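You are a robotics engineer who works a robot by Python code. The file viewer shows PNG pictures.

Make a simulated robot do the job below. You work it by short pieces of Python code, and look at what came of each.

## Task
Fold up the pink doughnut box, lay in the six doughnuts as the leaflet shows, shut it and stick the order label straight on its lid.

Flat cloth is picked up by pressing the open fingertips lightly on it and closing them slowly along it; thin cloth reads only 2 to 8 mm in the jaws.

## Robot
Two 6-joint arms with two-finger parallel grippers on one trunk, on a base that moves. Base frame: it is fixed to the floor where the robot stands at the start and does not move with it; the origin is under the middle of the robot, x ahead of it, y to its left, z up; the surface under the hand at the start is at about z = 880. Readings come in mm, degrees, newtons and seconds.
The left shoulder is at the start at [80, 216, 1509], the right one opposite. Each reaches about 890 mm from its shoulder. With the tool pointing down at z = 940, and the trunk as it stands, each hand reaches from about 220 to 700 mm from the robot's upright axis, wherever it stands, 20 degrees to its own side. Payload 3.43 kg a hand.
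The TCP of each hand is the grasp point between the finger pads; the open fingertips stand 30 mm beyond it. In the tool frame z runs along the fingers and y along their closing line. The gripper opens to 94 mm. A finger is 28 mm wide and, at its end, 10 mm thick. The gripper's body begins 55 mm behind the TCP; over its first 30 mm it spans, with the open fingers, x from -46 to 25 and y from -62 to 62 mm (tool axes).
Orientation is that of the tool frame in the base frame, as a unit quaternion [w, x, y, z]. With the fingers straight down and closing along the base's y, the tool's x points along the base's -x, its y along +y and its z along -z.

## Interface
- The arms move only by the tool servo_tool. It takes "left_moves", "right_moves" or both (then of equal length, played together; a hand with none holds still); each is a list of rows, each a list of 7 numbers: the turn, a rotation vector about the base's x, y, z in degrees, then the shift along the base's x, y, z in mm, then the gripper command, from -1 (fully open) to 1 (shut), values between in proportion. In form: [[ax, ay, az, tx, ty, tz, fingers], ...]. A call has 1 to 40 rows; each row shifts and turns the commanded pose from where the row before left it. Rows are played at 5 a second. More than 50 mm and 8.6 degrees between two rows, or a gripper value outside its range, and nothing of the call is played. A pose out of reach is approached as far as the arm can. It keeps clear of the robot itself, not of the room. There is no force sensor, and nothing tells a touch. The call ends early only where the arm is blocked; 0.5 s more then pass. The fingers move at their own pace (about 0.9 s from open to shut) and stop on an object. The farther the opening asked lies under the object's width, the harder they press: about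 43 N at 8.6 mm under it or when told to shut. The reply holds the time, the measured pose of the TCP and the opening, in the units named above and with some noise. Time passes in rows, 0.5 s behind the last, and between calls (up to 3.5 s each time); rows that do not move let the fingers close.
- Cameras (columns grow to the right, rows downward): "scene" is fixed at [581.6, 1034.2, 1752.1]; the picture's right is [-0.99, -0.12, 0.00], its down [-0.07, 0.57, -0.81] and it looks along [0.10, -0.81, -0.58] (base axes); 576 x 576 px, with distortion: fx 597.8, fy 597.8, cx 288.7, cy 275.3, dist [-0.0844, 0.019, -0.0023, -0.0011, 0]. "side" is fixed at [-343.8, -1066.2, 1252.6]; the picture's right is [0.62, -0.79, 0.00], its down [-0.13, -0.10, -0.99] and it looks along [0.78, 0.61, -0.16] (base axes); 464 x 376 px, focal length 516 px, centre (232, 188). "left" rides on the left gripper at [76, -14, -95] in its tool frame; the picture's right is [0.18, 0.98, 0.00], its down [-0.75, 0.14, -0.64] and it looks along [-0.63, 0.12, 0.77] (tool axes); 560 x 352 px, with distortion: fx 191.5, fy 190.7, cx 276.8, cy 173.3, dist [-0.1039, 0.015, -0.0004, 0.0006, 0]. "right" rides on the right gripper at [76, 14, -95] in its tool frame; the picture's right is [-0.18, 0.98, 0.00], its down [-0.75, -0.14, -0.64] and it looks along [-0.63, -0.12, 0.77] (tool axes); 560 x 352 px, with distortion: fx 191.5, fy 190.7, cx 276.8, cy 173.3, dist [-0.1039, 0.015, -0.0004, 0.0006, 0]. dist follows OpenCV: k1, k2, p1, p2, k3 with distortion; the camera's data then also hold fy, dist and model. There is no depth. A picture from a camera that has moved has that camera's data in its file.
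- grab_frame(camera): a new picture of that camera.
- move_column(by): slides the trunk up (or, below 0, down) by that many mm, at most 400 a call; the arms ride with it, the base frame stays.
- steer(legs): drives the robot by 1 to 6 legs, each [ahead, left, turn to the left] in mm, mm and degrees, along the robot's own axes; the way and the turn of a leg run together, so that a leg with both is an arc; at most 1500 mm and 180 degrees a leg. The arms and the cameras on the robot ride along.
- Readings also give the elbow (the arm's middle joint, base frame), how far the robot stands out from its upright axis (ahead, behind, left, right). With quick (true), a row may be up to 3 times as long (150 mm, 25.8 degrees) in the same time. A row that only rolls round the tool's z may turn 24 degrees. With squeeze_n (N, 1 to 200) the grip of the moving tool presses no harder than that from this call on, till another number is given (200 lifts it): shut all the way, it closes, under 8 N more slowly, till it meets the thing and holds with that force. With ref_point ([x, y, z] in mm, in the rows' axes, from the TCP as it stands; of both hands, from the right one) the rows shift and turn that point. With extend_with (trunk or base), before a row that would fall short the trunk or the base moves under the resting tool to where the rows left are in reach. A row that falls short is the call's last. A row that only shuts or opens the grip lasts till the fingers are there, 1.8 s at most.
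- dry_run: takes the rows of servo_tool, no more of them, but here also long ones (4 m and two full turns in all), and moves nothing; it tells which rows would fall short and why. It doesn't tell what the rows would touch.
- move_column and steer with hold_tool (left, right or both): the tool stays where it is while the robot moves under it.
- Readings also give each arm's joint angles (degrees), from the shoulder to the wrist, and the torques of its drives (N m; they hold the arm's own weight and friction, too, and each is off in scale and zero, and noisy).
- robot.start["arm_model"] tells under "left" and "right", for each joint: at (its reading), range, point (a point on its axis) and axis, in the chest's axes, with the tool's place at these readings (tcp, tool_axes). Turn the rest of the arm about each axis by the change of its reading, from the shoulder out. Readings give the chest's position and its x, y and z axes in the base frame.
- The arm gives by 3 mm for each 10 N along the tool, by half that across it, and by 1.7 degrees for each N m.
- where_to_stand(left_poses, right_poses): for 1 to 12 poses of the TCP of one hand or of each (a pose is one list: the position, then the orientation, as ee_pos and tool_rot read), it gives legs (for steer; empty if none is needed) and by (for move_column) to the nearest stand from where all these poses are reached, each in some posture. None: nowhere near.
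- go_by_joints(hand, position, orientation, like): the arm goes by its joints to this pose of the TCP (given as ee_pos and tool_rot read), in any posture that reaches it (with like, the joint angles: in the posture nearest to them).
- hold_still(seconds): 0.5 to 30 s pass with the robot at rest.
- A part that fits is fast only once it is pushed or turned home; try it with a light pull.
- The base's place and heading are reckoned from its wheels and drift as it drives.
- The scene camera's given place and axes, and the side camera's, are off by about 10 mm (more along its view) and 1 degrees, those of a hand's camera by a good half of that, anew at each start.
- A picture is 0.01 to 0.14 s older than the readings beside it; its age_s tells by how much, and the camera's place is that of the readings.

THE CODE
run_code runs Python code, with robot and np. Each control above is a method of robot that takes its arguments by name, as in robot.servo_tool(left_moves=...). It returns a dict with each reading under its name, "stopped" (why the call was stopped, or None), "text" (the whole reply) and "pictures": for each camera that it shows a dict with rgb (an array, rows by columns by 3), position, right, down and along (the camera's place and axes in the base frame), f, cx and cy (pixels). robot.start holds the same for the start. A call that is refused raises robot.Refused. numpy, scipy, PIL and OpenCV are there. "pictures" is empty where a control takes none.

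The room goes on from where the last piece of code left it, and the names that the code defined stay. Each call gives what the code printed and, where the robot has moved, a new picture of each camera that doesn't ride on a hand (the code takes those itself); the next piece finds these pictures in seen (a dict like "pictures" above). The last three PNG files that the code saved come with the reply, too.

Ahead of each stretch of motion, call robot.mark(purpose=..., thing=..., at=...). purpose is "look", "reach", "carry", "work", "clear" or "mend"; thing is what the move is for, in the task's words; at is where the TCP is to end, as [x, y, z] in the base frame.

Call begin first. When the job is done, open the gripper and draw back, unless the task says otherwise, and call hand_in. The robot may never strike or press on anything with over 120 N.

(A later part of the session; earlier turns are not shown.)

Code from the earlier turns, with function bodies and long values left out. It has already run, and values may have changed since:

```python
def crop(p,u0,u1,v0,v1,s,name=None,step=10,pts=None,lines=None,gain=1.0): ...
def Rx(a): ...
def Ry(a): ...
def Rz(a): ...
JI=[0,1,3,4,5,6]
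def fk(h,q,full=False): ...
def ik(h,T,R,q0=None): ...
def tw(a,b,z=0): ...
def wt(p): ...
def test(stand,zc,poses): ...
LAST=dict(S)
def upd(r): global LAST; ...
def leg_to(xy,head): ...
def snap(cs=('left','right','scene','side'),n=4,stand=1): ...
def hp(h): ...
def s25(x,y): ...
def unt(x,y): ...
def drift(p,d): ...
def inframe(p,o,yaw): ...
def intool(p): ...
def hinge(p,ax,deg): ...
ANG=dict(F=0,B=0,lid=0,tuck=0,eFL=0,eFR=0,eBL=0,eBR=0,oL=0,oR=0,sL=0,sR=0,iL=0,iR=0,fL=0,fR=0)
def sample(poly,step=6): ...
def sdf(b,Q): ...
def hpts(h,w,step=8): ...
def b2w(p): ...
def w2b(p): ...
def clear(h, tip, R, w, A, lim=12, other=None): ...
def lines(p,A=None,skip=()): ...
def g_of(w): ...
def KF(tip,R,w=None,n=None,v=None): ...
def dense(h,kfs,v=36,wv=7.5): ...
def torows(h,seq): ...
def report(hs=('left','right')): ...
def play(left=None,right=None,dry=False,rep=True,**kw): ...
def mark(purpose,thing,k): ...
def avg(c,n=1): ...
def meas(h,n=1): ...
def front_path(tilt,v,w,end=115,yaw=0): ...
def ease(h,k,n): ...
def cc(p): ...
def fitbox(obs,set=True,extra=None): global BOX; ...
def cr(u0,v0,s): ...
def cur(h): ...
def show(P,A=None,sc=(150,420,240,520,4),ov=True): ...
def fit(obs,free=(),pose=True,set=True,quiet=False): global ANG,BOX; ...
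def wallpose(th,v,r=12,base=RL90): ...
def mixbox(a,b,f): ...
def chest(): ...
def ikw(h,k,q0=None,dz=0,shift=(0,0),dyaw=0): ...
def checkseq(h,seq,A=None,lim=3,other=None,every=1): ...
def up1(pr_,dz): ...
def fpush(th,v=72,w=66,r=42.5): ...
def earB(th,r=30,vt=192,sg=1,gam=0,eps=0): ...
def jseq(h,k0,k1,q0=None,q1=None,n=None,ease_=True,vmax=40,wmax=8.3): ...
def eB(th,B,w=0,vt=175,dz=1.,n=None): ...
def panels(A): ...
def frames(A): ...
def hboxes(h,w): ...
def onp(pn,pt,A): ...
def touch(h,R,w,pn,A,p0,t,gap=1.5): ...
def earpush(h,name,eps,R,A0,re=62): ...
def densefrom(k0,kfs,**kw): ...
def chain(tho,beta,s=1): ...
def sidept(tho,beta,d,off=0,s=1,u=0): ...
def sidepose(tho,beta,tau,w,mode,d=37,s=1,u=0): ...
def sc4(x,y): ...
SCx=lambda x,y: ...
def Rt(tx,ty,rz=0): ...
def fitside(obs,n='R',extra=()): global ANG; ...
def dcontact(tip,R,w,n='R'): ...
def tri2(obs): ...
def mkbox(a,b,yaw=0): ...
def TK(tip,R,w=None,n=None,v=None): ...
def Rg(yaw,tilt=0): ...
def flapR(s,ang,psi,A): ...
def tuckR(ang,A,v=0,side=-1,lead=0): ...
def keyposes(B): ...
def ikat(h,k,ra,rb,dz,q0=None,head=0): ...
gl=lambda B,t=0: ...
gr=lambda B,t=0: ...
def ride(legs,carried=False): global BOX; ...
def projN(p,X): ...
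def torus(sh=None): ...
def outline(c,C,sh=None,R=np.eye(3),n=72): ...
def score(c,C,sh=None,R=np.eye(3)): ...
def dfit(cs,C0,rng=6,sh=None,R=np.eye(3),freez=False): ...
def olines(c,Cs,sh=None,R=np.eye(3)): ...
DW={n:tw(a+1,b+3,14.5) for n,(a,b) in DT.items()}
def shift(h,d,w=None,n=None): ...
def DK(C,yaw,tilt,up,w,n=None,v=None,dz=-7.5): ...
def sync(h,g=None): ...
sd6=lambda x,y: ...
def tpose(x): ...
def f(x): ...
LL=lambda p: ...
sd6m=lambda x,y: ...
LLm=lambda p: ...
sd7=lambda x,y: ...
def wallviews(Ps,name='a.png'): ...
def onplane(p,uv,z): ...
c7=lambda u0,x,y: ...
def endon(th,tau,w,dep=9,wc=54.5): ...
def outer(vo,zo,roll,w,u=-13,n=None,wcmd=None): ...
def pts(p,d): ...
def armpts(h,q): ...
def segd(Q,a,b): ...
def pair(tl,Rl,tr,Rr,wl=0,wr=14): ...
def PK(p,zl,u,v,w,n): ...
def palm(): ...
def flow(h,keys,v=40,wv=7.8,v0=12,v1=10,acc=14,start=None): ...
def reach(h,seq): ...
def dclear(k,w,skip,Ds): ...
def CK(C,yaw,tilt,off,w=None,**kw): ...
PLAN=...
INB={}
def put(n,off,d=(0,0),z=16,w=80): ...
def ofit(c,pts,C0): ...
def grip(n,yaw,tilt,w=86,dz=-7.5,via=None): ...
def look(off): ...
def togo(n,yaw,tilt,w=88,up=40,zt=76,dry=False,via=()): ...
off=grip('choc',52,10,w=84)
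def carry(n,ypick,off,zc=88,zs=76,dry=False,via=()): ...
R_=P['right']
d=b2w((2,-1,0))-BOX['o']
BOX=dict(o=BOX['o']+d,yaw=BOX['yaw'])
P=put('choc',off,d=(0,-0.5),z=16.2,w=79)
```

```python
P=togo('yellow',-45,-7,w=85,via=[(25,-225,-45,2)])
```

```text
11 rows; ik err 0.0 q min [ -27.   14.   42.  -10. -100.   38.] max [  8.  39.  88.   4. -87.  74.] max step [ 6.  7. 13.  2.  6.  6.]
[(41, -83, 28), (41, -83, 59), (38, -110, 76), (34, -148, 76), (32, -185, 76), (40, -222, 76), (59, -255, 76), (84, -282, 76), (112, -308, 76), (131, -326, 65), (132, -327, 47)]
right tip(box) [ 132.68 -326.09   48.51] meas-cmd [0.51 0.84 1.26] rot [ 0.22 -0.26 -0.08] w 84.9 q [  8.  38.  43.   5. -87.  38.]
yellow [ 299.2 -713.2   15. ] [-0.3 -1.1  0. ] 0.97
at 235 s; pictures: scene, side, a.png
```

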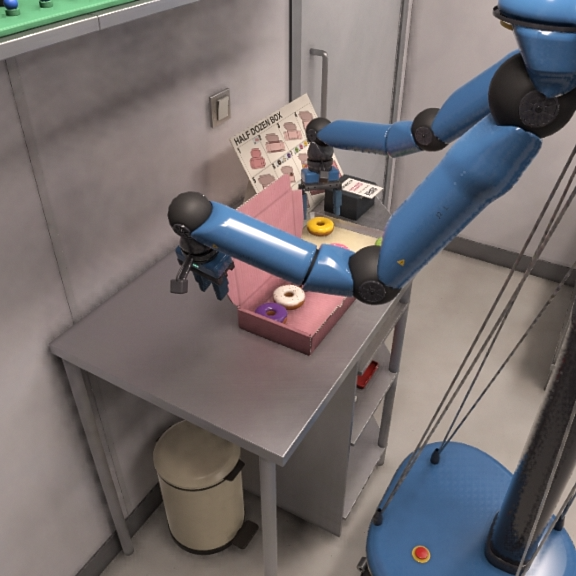

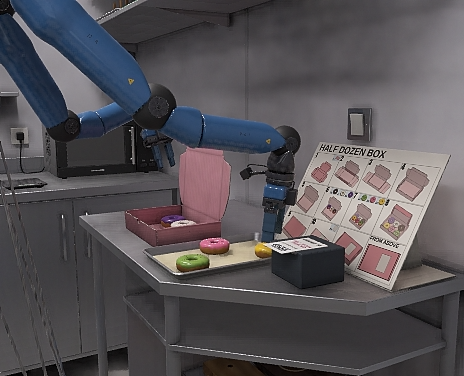

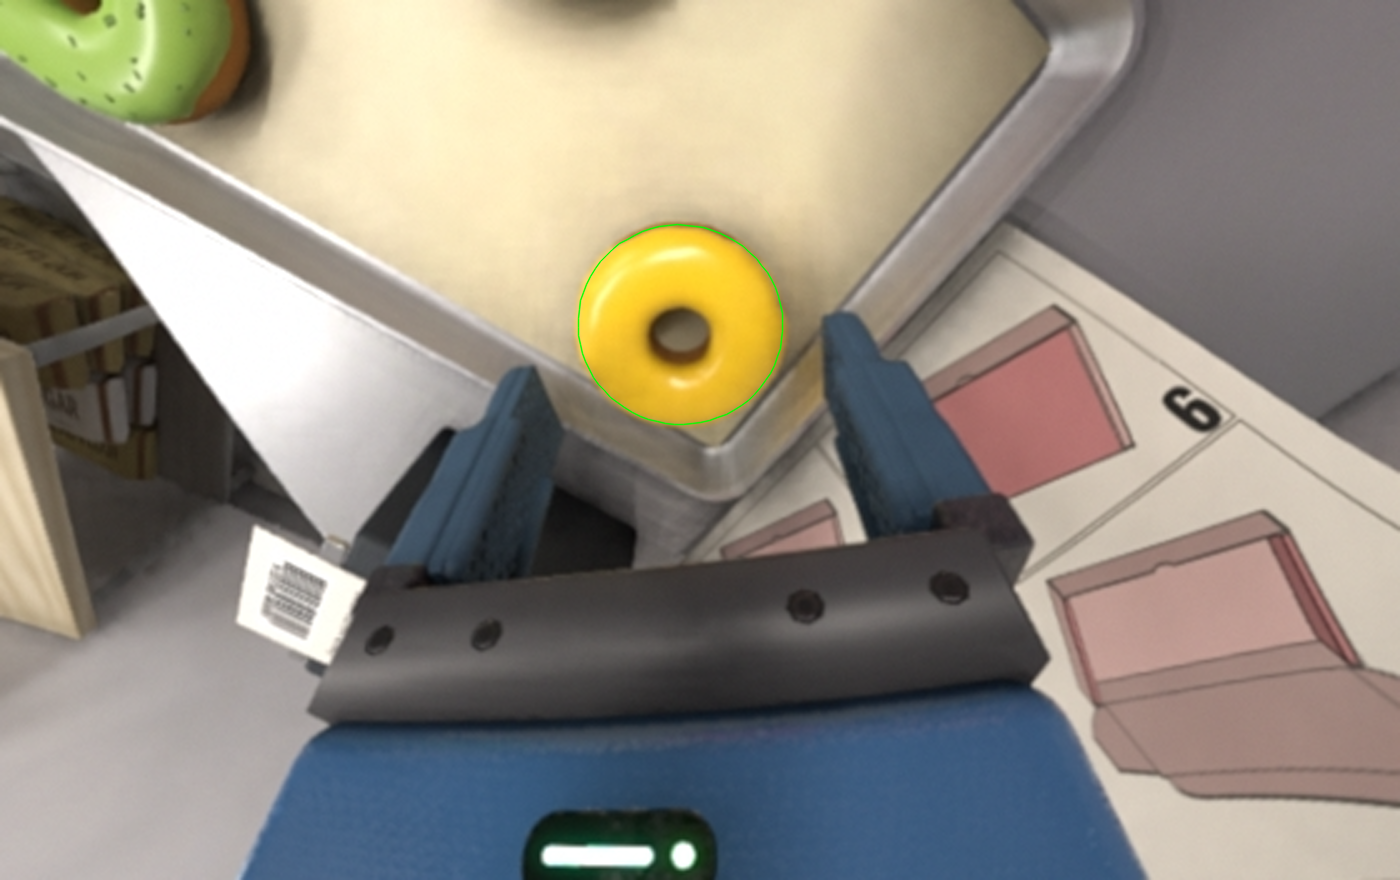

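```python
Py=P
off=grip('yellow',-45,-7,w=85)
carry('yellow',-45,off,via=[(-10,-190,-45)],dry=True)
```

```text
right tip(box) [ 129.42 -322.22    8.63] meas-cmd [0.61 2.38 1.06] rot [ 0.27 -0.02  0.01] w 73.9 q [  8.  43.  27.   5. -75.  37.]
yellow moved [0.5 2.4 0. ] score 0.97 in hand [ 0.6 -0.8 -6.3] w 73.9
16 rows; ik err 0.0 q min [ -40.   13.   35.    4. -107.   38.] max [  7.  40.  90.   7. -81.  87.] max step [ 5.  6. 13.  0.  9.  5.]
[(128, -325, 29), (128, -325, 55), (118, -316, 85), (91, -289, 88), (65, -263, 88), (38, -237, 88), (14, -209, 88), (-4, -175, 88), (-15, -140, 88), (-20, -102, 88), (-24, -64, 88), (-28, -28, 88), (-32, 10, 88), (-36, 46, 88), (-39, 71, 86), (-40, 80, 76)]
at 239 s; pictures: scene, side, a.png
```

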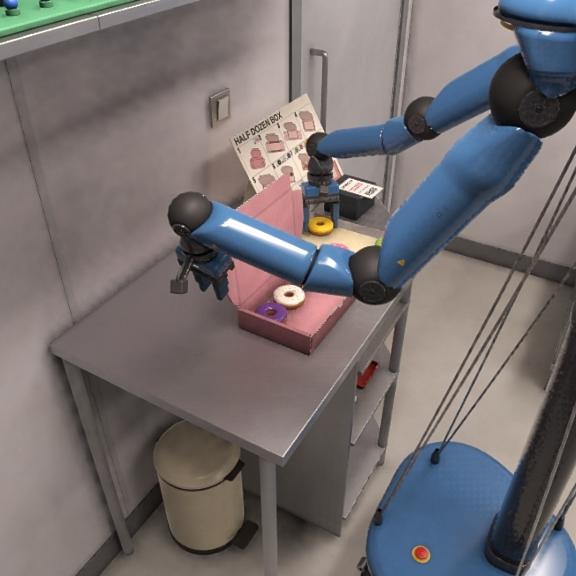

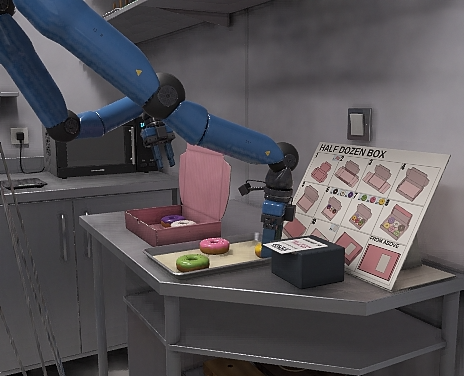

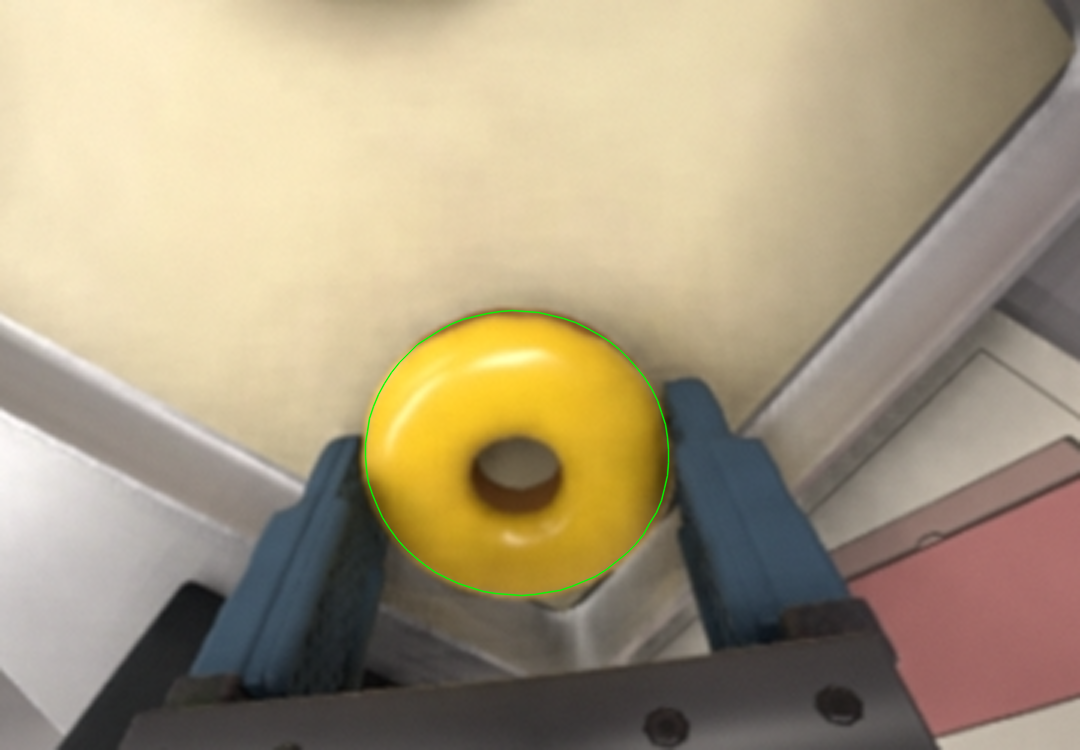

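```python
off=np.array([0.9,0,-6.5])
carry('yellow',-45,off,via=[(-10,-190,-45)]); P=look(off)
crop(P['right'],0,560,0,352,2.5,'b.png',step=0,gain=1.2)
```

```text
16 rows; ik err 0.0 q min [ -40.   12.   35.    4. -107.   38.] max [  7.  40.  91.   7. -81.  87.] max step [ 5.  6. 13.  0.  9.  5.]
[(129, -325, 30), (129, -325, 55), (119, -315, 85), (92, -289, 88), (65, -263, 88), (39, -237, 88), (14, -208, 88), (-4, -175, 88), (-15, -140, 88), (-20, -102, 88), (-24, -64, 88), (-28, -28, 88), (-32, 10, 88), (-36, 46, 88), (-39, 71, 86), (-40, 80, 76)]
right tip(box) [-39.74  81.92  70.64] meas-cmd [-0.41  2.41  1.2 ] rot [ 0.16 -0.2   0.  ] w 74.0 q [-40.  27.  67.   7. -94.  87.]
held [-39.8  82.   77.2]
  purple [40.4 79.1 16.4] seen [43.3 79.6 16.4] 0.41
  white [40.8  0.  16. ] seen [35.9  2.2 16. ] 0.47
  choc [ 39.8 -79.2  16.8] seen [ 36.2 -82.   16.8] 0.36
at 243 s; pictures: scene, side, a.png, b.png
```

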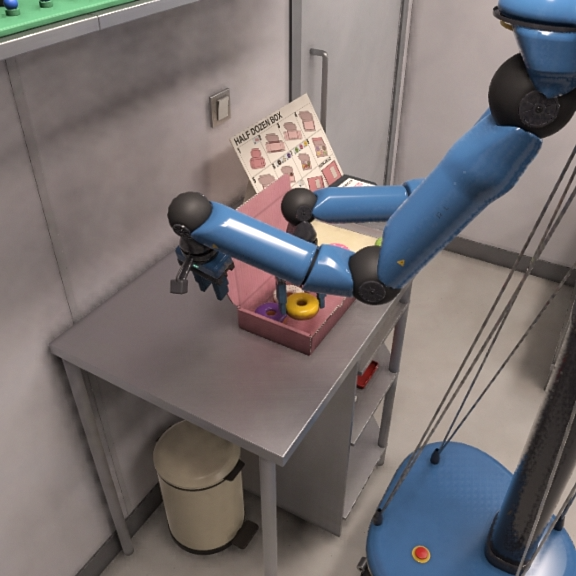

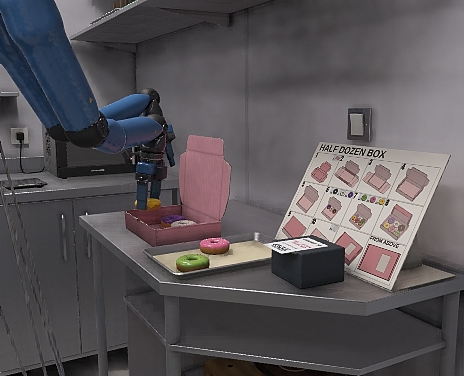

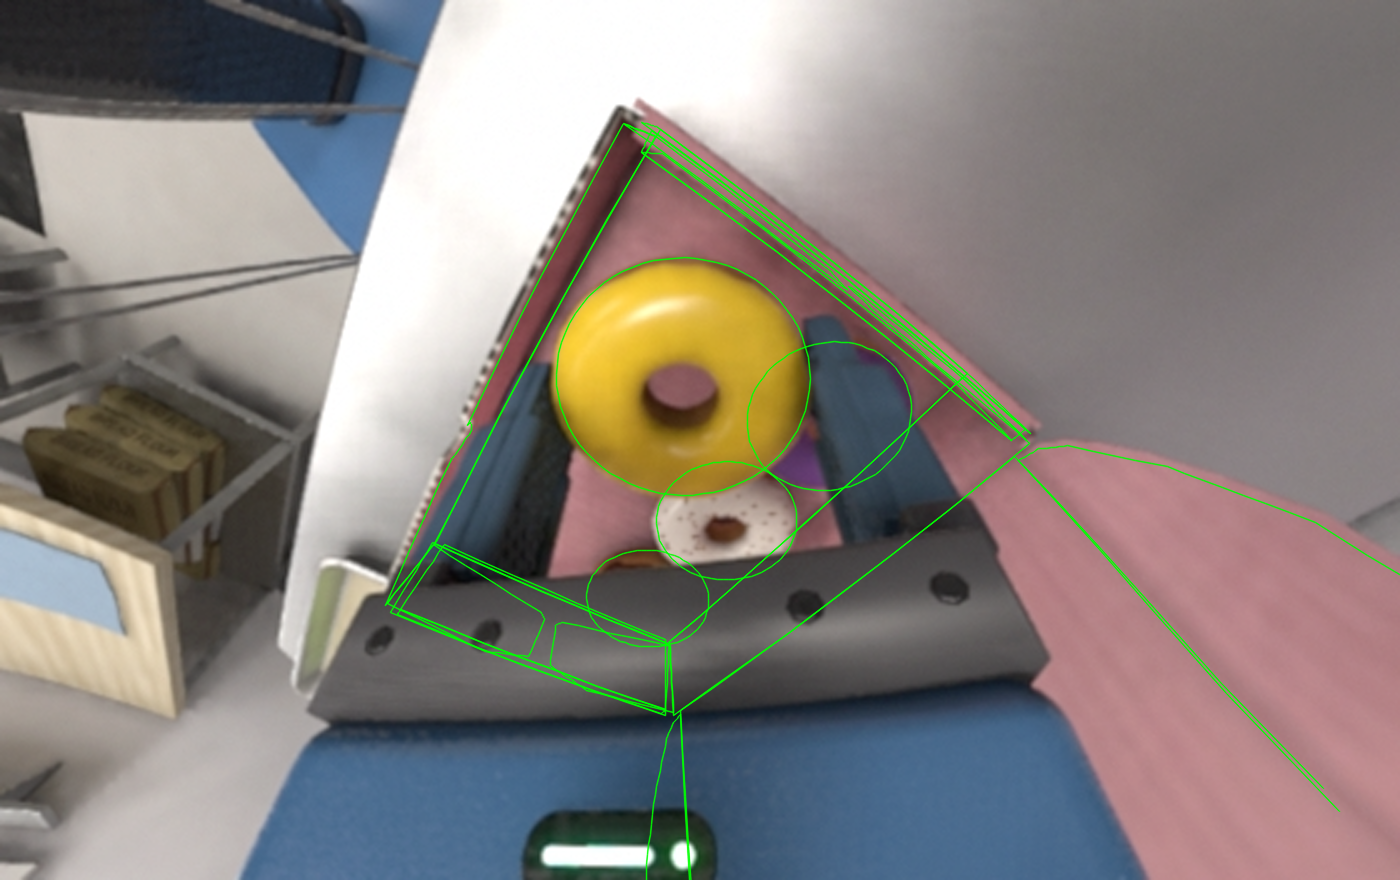

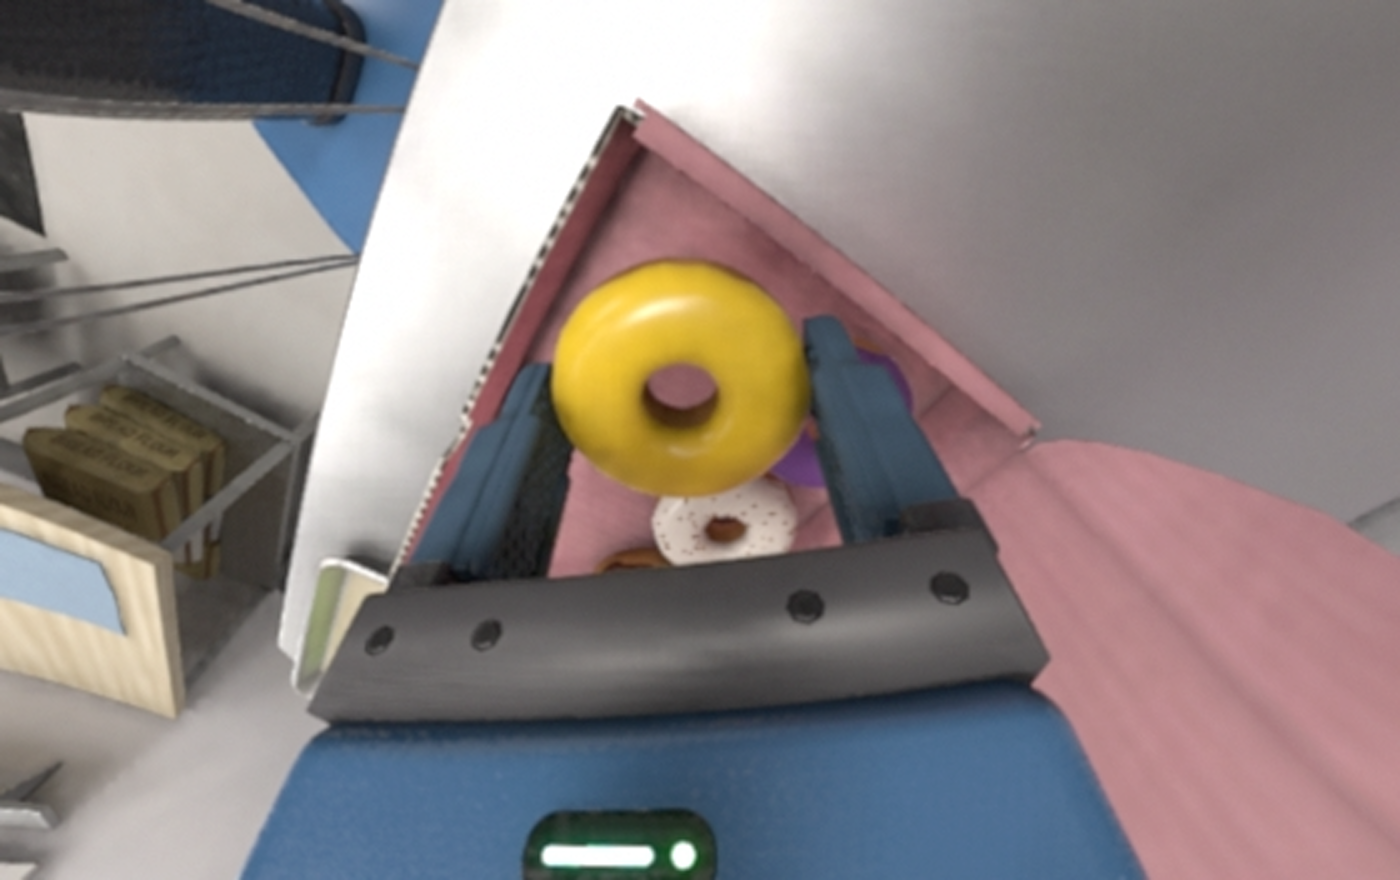

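```python
R_=P['right']
for nm,z,pp in (('Ltop',55.5,[(634,137),(820,275),(1022,436)]),('Ffoot',1.3,[(643,153),(560,300)]),('Ftop',53.5,[(622,120),(470,412),(400,570)])):
    print(nm,[onplane(R_,s25(*q),z)[:2].round(1).tolist() for q in pp])
P=put('yellow',off,d=(-0.5,1.0),z=16.2,w=79)
```

```text
Ltop [[-88.3, 128.9], [-21.1, 129.1], [85.2, 130.4]]
Ffoot [[-88.1, 122.5], [-88.0, 53.2]]
Ftop [[-93.5, 130.5], [-93.9, 16.9], [-93.0, -93.3]]
t 244.3 chest z 1506.1
left tip(box) [ 76.99 222.85 164.65] meas-cmd [ 0.66  0.83 -0.31] rot [ 0.2   0.08 -0.11] w 30.6 q [  17.   24.   86.   22. -109. -103.]
right tip(box) [-38.88  79.94  10.36] meas-cmd [0.69 1.1  0.72] rot [ 0.2  -0.13  0.01] w 74.0 q [-40.  29.  54.   7. -82.  85.]
doughnut at [-39.   80.   16.9]
w 79.1
at 245 s; pictures: scene, side, a.png
```

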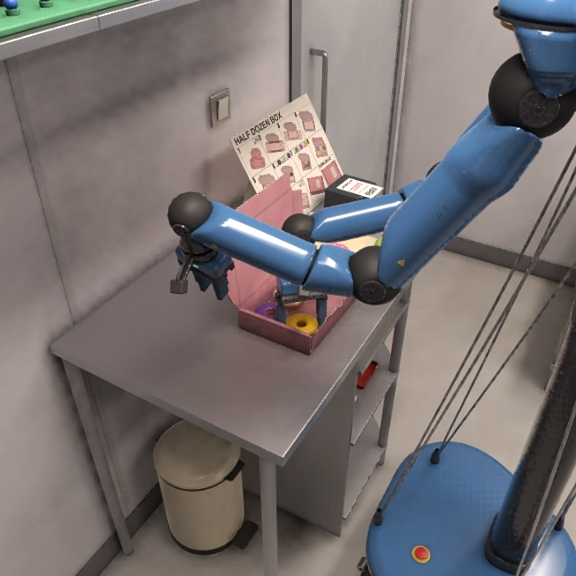

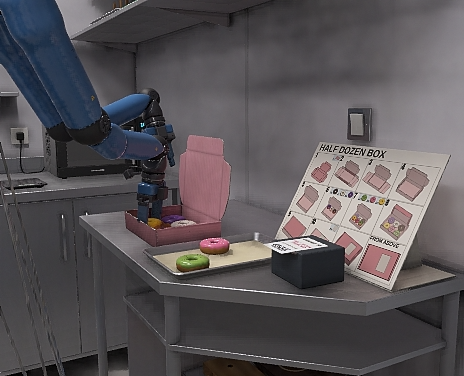

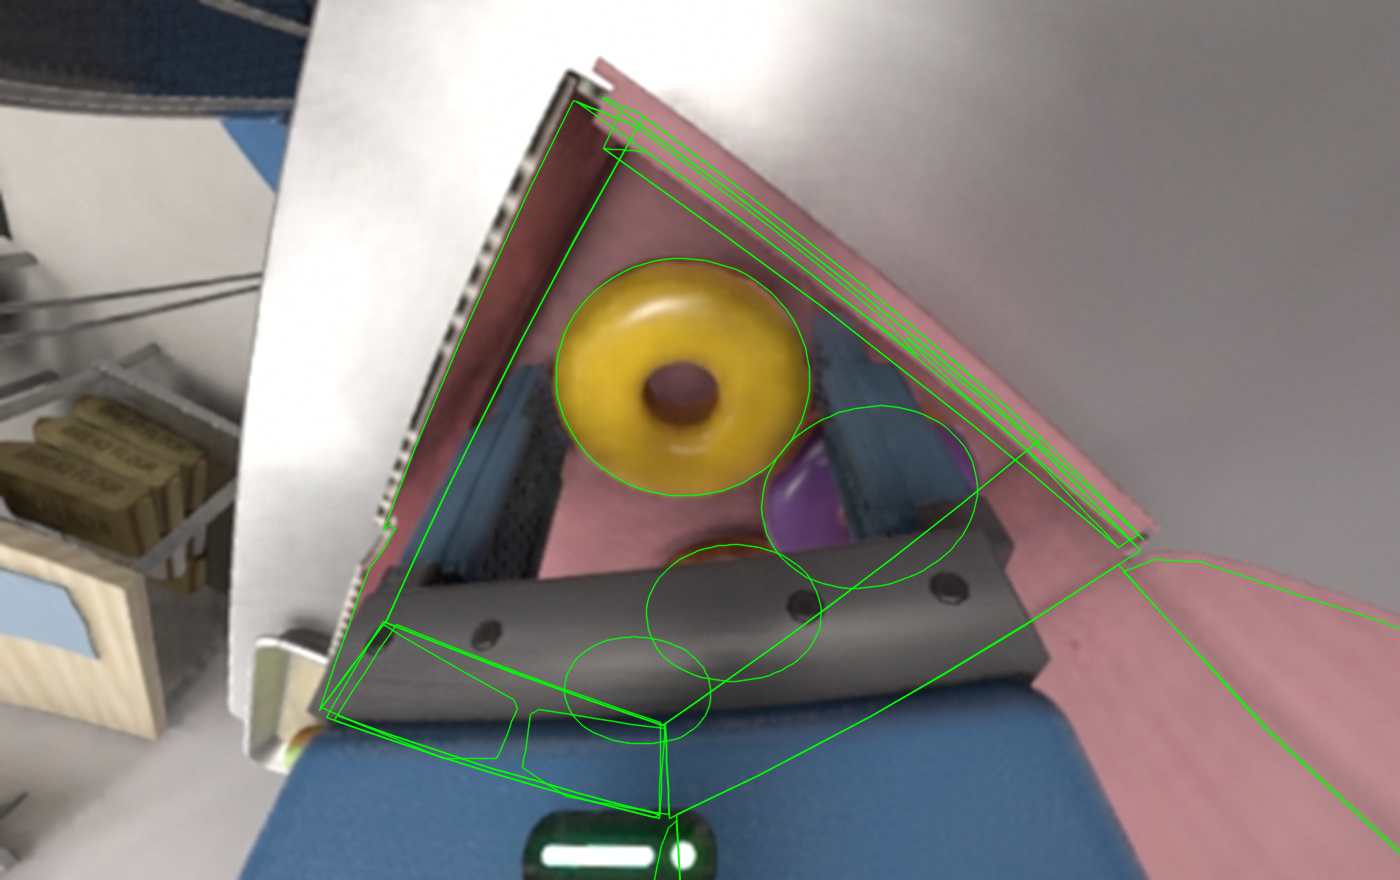

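```python
PLAN['pink']=((-39.5,0),-45,-7); PLAN['green']=((-39.5,-79.5),45,-7)
togo('pink',-60,-7,w=86,dry=True)
k=DK(DW['pink'],-60,-7,0,86); print(dclear(k,86,'pink',{'green':DW['green']}),clear('right',w2b(k['T']+30*k['R'][:,2]),Rg(-60,-7),86,ANG,lim=20))
```

```text
12 rows; ik err 0.0 q min [ -40.   15.   57.    6. -104.   65.] max [ -3.  28.  85.   7. -86.  87.] max step [5. 3. 7. 0. 6. 3.]
[(-40, 79, 27), (-40, 79, 57), (-34, 56, 76), (-25, 17, 76), (-17, -19, 76), (-8, -55, 76), (0, -91, 76), (9, -129, 76), (17, -165, 76), (26, -201, 76), (31, -224, 64), (31, -226, 47)]
{'rim': 11.7} [('table', '', 5.8)]
at 245 s; pictures: none, as the robot has not moved
```

```python
P=togo('pink',-60,-7,w=86)
```

```text
12 rows; ik err 0.0 q min [ -40.   15.   57.    6. -104.   65.] max [ -3.  28.  85.   7. -86.  87.] max step [5. 3. 7. 0. 6. 3.]
[(-40, 79, 27), (-40, 79, 57), (-34, 56, 76), (-25, 17, 76), (-17, -19, 76), (-8, -55, 76), (0, -91, 76), (9, -129, 76), (17, -165, 76), (26, -201, 76), (31, -224, 64), (31, -226, 47)]
right tip(box) [  31.02 -225.26   47.54] meas-cmd [0.52 0.6  0.27] rot [0.1  0.09 0.02] w 86.2 q [ -3.  16.  80.   7. -99.  65.]
pink [ 198.9 -610.1   15. ] [-1.1 -0.7  0. ] 0.8
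at 248 s; pictures: scene, side, a.png
```

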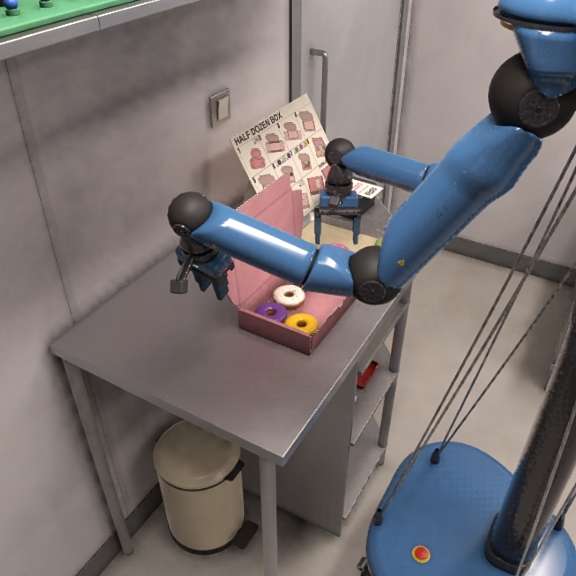

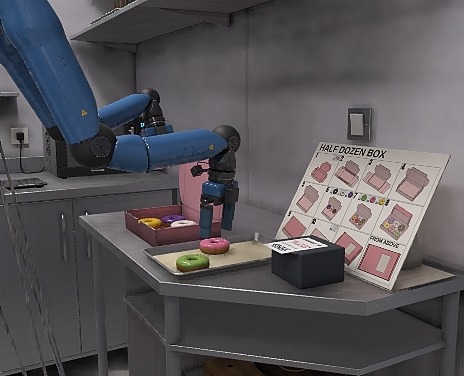

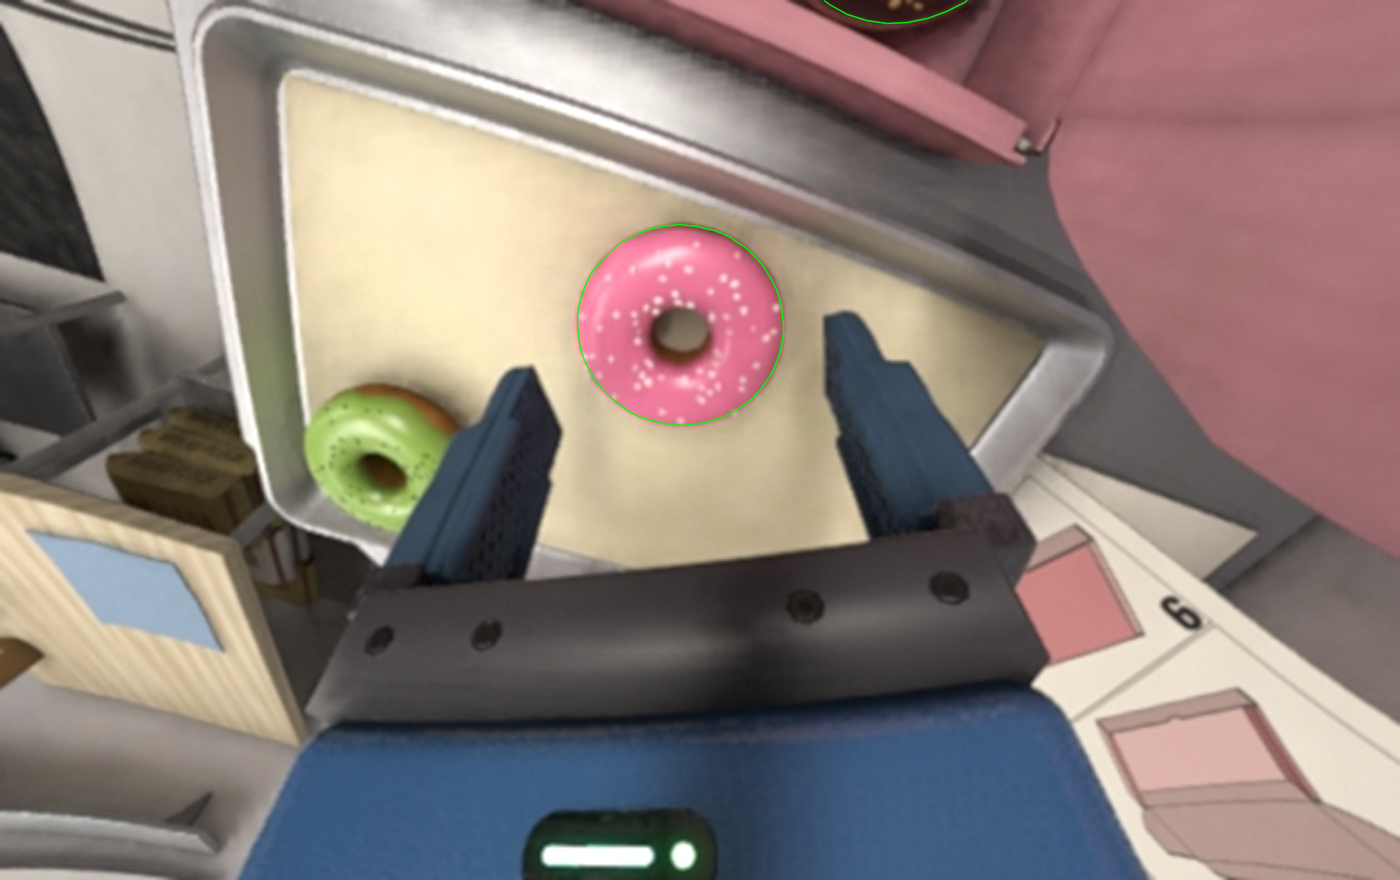

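```python
off=grip('pink',-60,-7,w=86)
import shutil; shutil.copy('a.png','b.png')
if 71<LAST['right_gripper_width']<78 and np.linalg.norm(off[:2])<4.5:
    off[1]=0
    carry('pink',-60,off); P=look(off)
```

```text
right tip(box) [  28.12 -220.72    8.8 ] meas-cmd [0.6  1.9  1.23] rot [ 0.33 -0.23 -0.04] w 75.5 q [ -3.  16.  73.   7. -92.  64.]
pink moved [1.1 0.3 0. ] score 0.77 in hand [-1.4 -0.5 -6.4] w 75.5
10 rows; ik err 0.0 q min [ -33.   14.   76.    6. -105.   65.] max [ -3.  18.  88.   7. -94.  80.] max step [5. 1. 6. 0. 5. 3.]
[(28, -225, 29), (28, -225, 55), (24, -211, 85), (14, -176, 88), (3, -140, 88), (-8, -103, 88), (-19, -67, 88), (-29, -34, 88), (-37, -9, 86), (-39, 0, 76)]
right tip(box) [-40.33   3.28  70.52] meas-cmd [0.68 1.6  0.73] rot [ 0.22 -0.1   0.04] w 75.3 q [ -33.   18.   80.    7. -100.   80.]
held [-38.8   1.7  76.7]
  purple [40.4 79.1 16.4] seen [40.6 80.9 16.4] 0.86
  white [40.8  0.  16. ] seen [42.1  0.  16. ] 0.4
  choc [ 39.8 -79.2  16.8] seen [ 33.7 -75.9  16.8] 0.39
  yellow [-39.   80.   16.9] seen [-38.8  79.2  16.9] 0.98
at 253 s; pictures: scene, side, b.png, a.png
```

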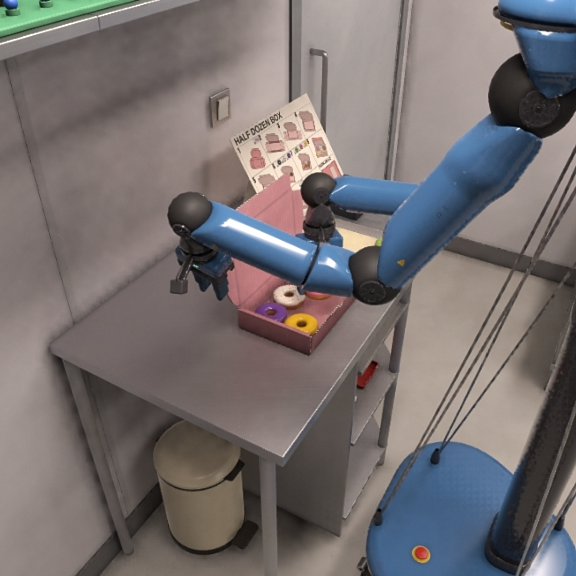

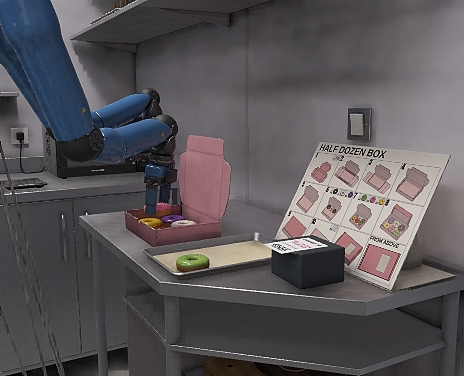

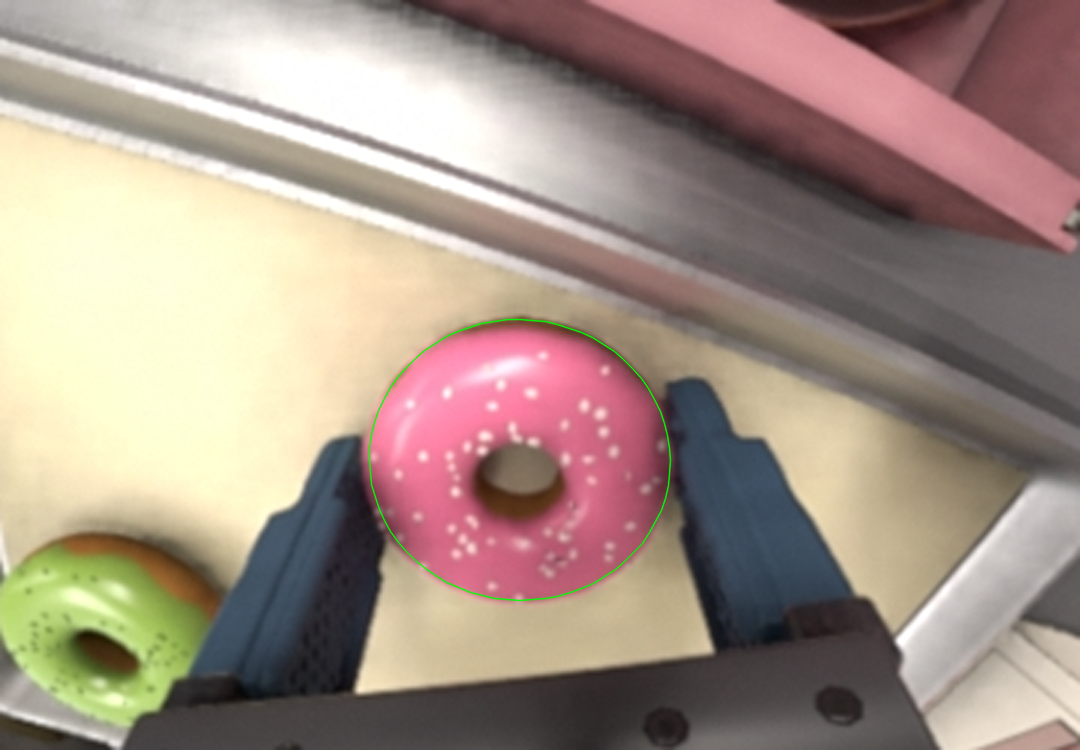

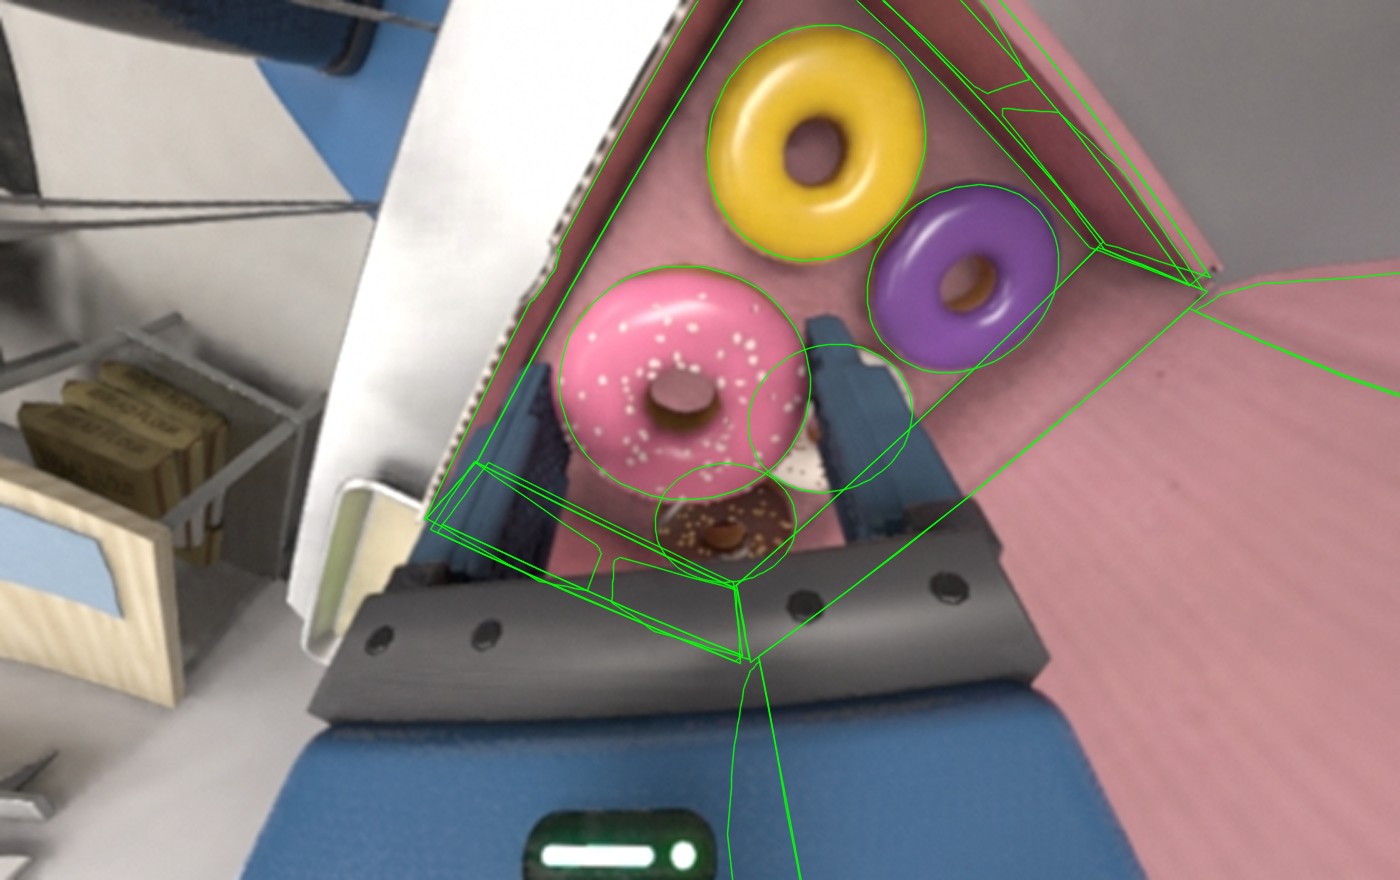

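```python
off[1]=-0.6
P=put('pink',off,d=(-0.3,0.3),z=16.0,w=80.5)
DW['green']=tw(92.8,-711,15)
togo('green',45,-7,w=85,dry=True)
```

```text
t 254.7 chest z 1506.1
left tip(box) [ 76.9  222.81 164.66] meas-cmd [ 0.57  0.79 -0.3 ] rot [ 0.2   0.08 -0.11] w 30.6 q [  17.   24.   86.   22. -109. -103.]
right tip(box) [-41.59   3.85   9.3 ] meas-cmd [-0.15  2.56 -0.51] rot [0.26 0.06 0.01] w 75.3 q [-33.  19.  69.   7. -89.  79.]
doughnut at [-40.5   1.8  15.5]
w 80.5
15 rows; ik err 0.0 q min [ -33.   -0.   72.   -5. -111.  -49.] max [  4.  19. 104.   7. -92.  80.] max step [ 4.  2.  6.  1.  6. 13.]
[(-41, 1, 29), (-41, 1, 60), (-44, -23, 76), (-46, -50, 76), (-49, -77, 76), (-51, -103, 76), (-54, -133, 76), (-57, -160, 76), (-59, -186, 76), (-62, -213, 76), (-64, -240, 76), (-67, -270, 76), (-69, -296, 76), (-72, -318, 65), (-74, -323, 47)]
at 256 s; pictures: scene, side, a.png
```

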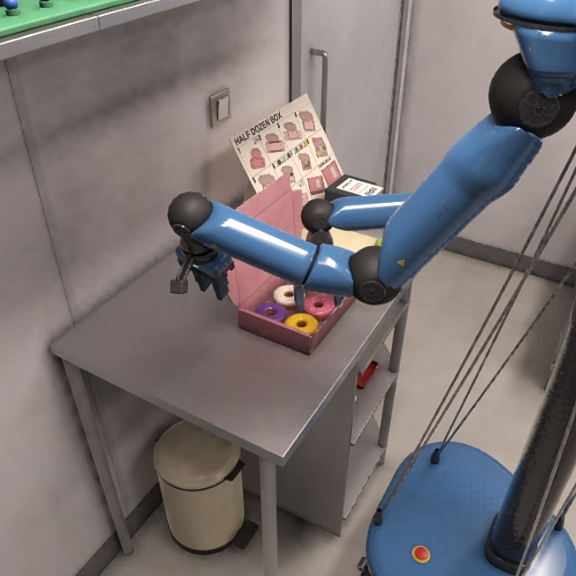

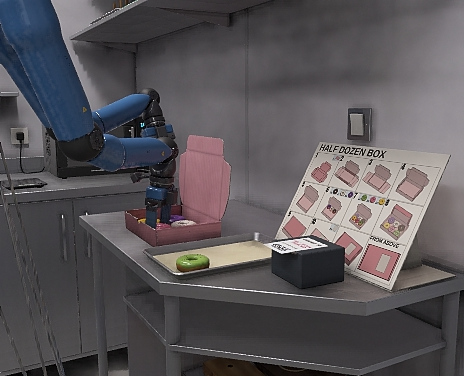

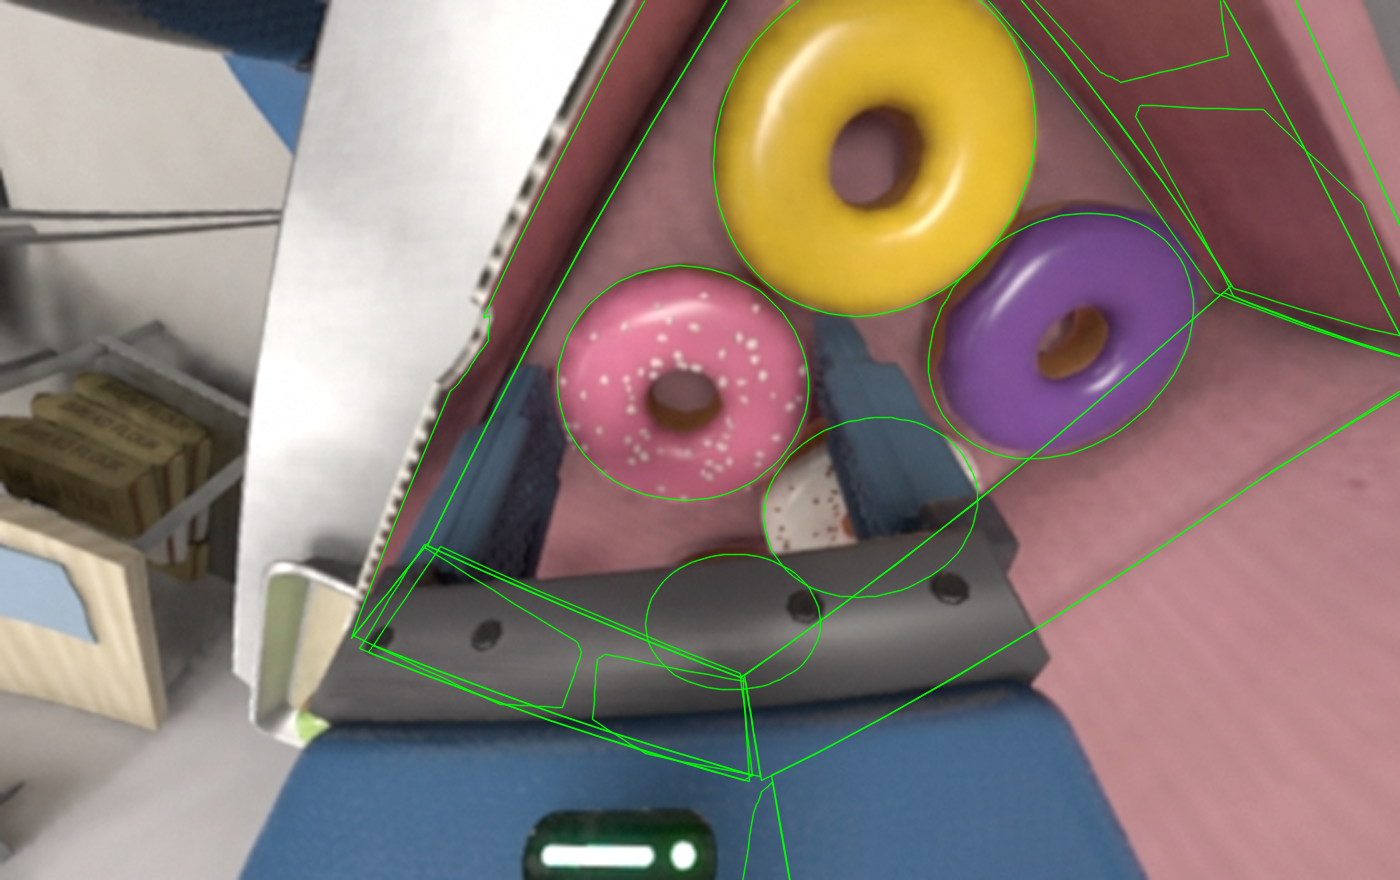

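```python
P=togo('green',45,-7,w=85,zt=73)
```

```text
15 rows; ik err 0.0 q min [ -33.   -0.   72.   -5. -111.  -49.] max [  4.  19. 103.   7. -92.  80.] max step [ 4.  2.  6.  1.  6. 13.]
[(-41, 1, 28), (-41, 1, 59), (-44, -23, 73), (-46, -50, 73), (-49, -79, 73), (-52, -106, 73), (-54, -133, 73), (-57, -160, 73), (-59, -187, 73), (-62, -213, 73), (-64, -240, 73), (-67, -267, 73), (-70, -296, 73), (-72, -317, 64), (-74, -323, 47)]
right tip(box) [ -74.15 -320.28   49.38] meas-cmd [0.16 2.57 2.12] rot [ 0.24  0.25 -0.4 ] w 84.8 q [   4.   -0.  100.   -5. -105.  -49.]
green [  93.  -710.7   15. ] [0.3 0.2 0. ] 0.78
at 260 s; pictures: scene, side, a.png
```

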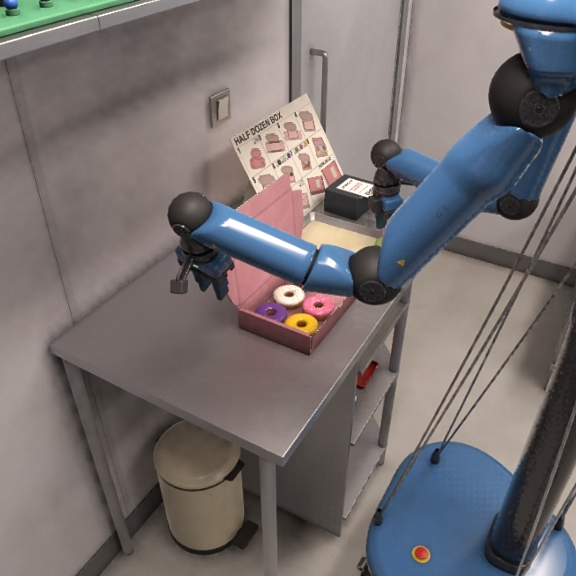

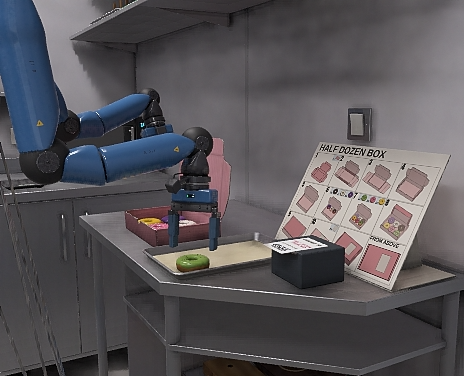

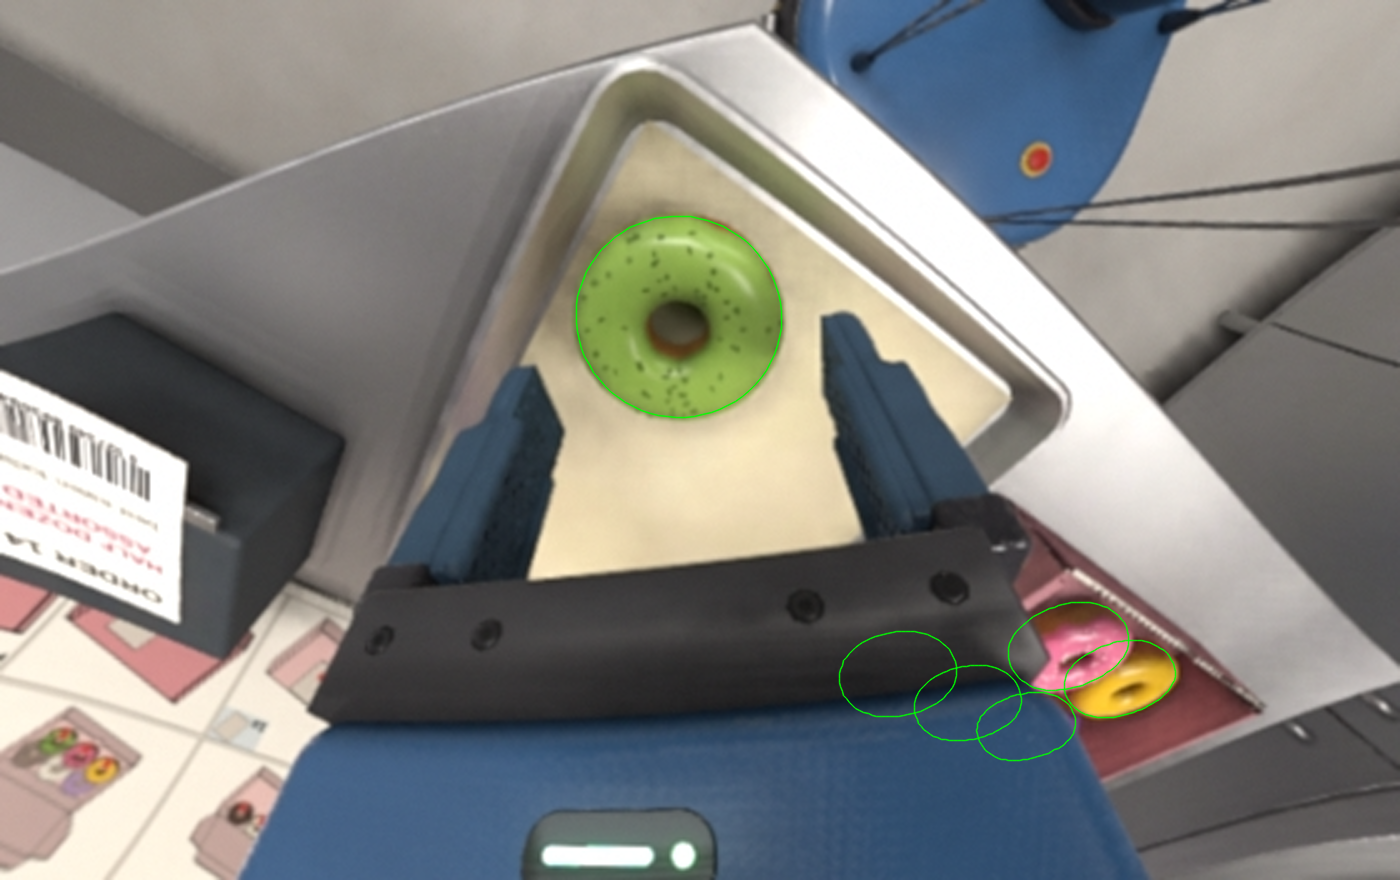

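```python
Pg=P
off=grip('green',45,-7,w=85)
shutil.copy('a.png','b.png'); Pg2=snap(('right',))
if 71<LAST['right_gripper_width']<78 and np.linalg.norm(off[:2])<4.5:
    off[1]=-0.4
    carry('green',45,off,zc=85); P=look(off)
```

```text
right tip(box) [ -77.82 -324.31    7.79] meas-cmd [-0.21  1.76  0.22] rot [ 0.19  0.32 -0.03] w 73.7 q [  5.  -1.  94.  -5. -98. -49.]
green moved [-1.1  0.6  0. ] score 0.81 in hand [ 1.8 -0.5 -7. ] w 73.7
11 rows; ik err 0.0 q min [ -29.   -1.   85.   -5. -111.  -50.] max [   5.   15.  105.   -2. -100.  -15.] max step [6. 3. 5. 1. 5. 6.]
[(-78, -327, 29), (-78, -327, 52), (-76, -316, 80), (-71, -282, 85), (-65, -247, 85), (-60, -214, 85), (-55, -179, 85), (-49, -143, 85), (-45, -113, 85), (-41, -89, 83), (-40, -80, 76)]
right tip(box) [-39.74 -76.9   68.15] meas-cmd [-0.44  1.54 -0.64] rot [ 0.2   0.37 -0.04] w 73.7 q [ -29.   15.   85.   -2. -107.  -15.]
held [-40.1 -77.9  75.4]
  purple [40.4 79.1 16.4] seen [39.4 84.8 16.4] 0.35
  white [40.8  0.  16. ] seen [41.7  2.5 16. ] 0.47
  choc [ 39.8 -79.2  16.8] seen [ 32.2 -76.2  16.8] 0.38
  yellow [-39.   80.   16.9] seen [-41.   78.9  16.9] 0.48
  pink [-40.5   1.8  15.5] seen [-39.8   2.7  15.5] 0.34
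at 266 s; pictures: scene, side, b.png, a.png
```

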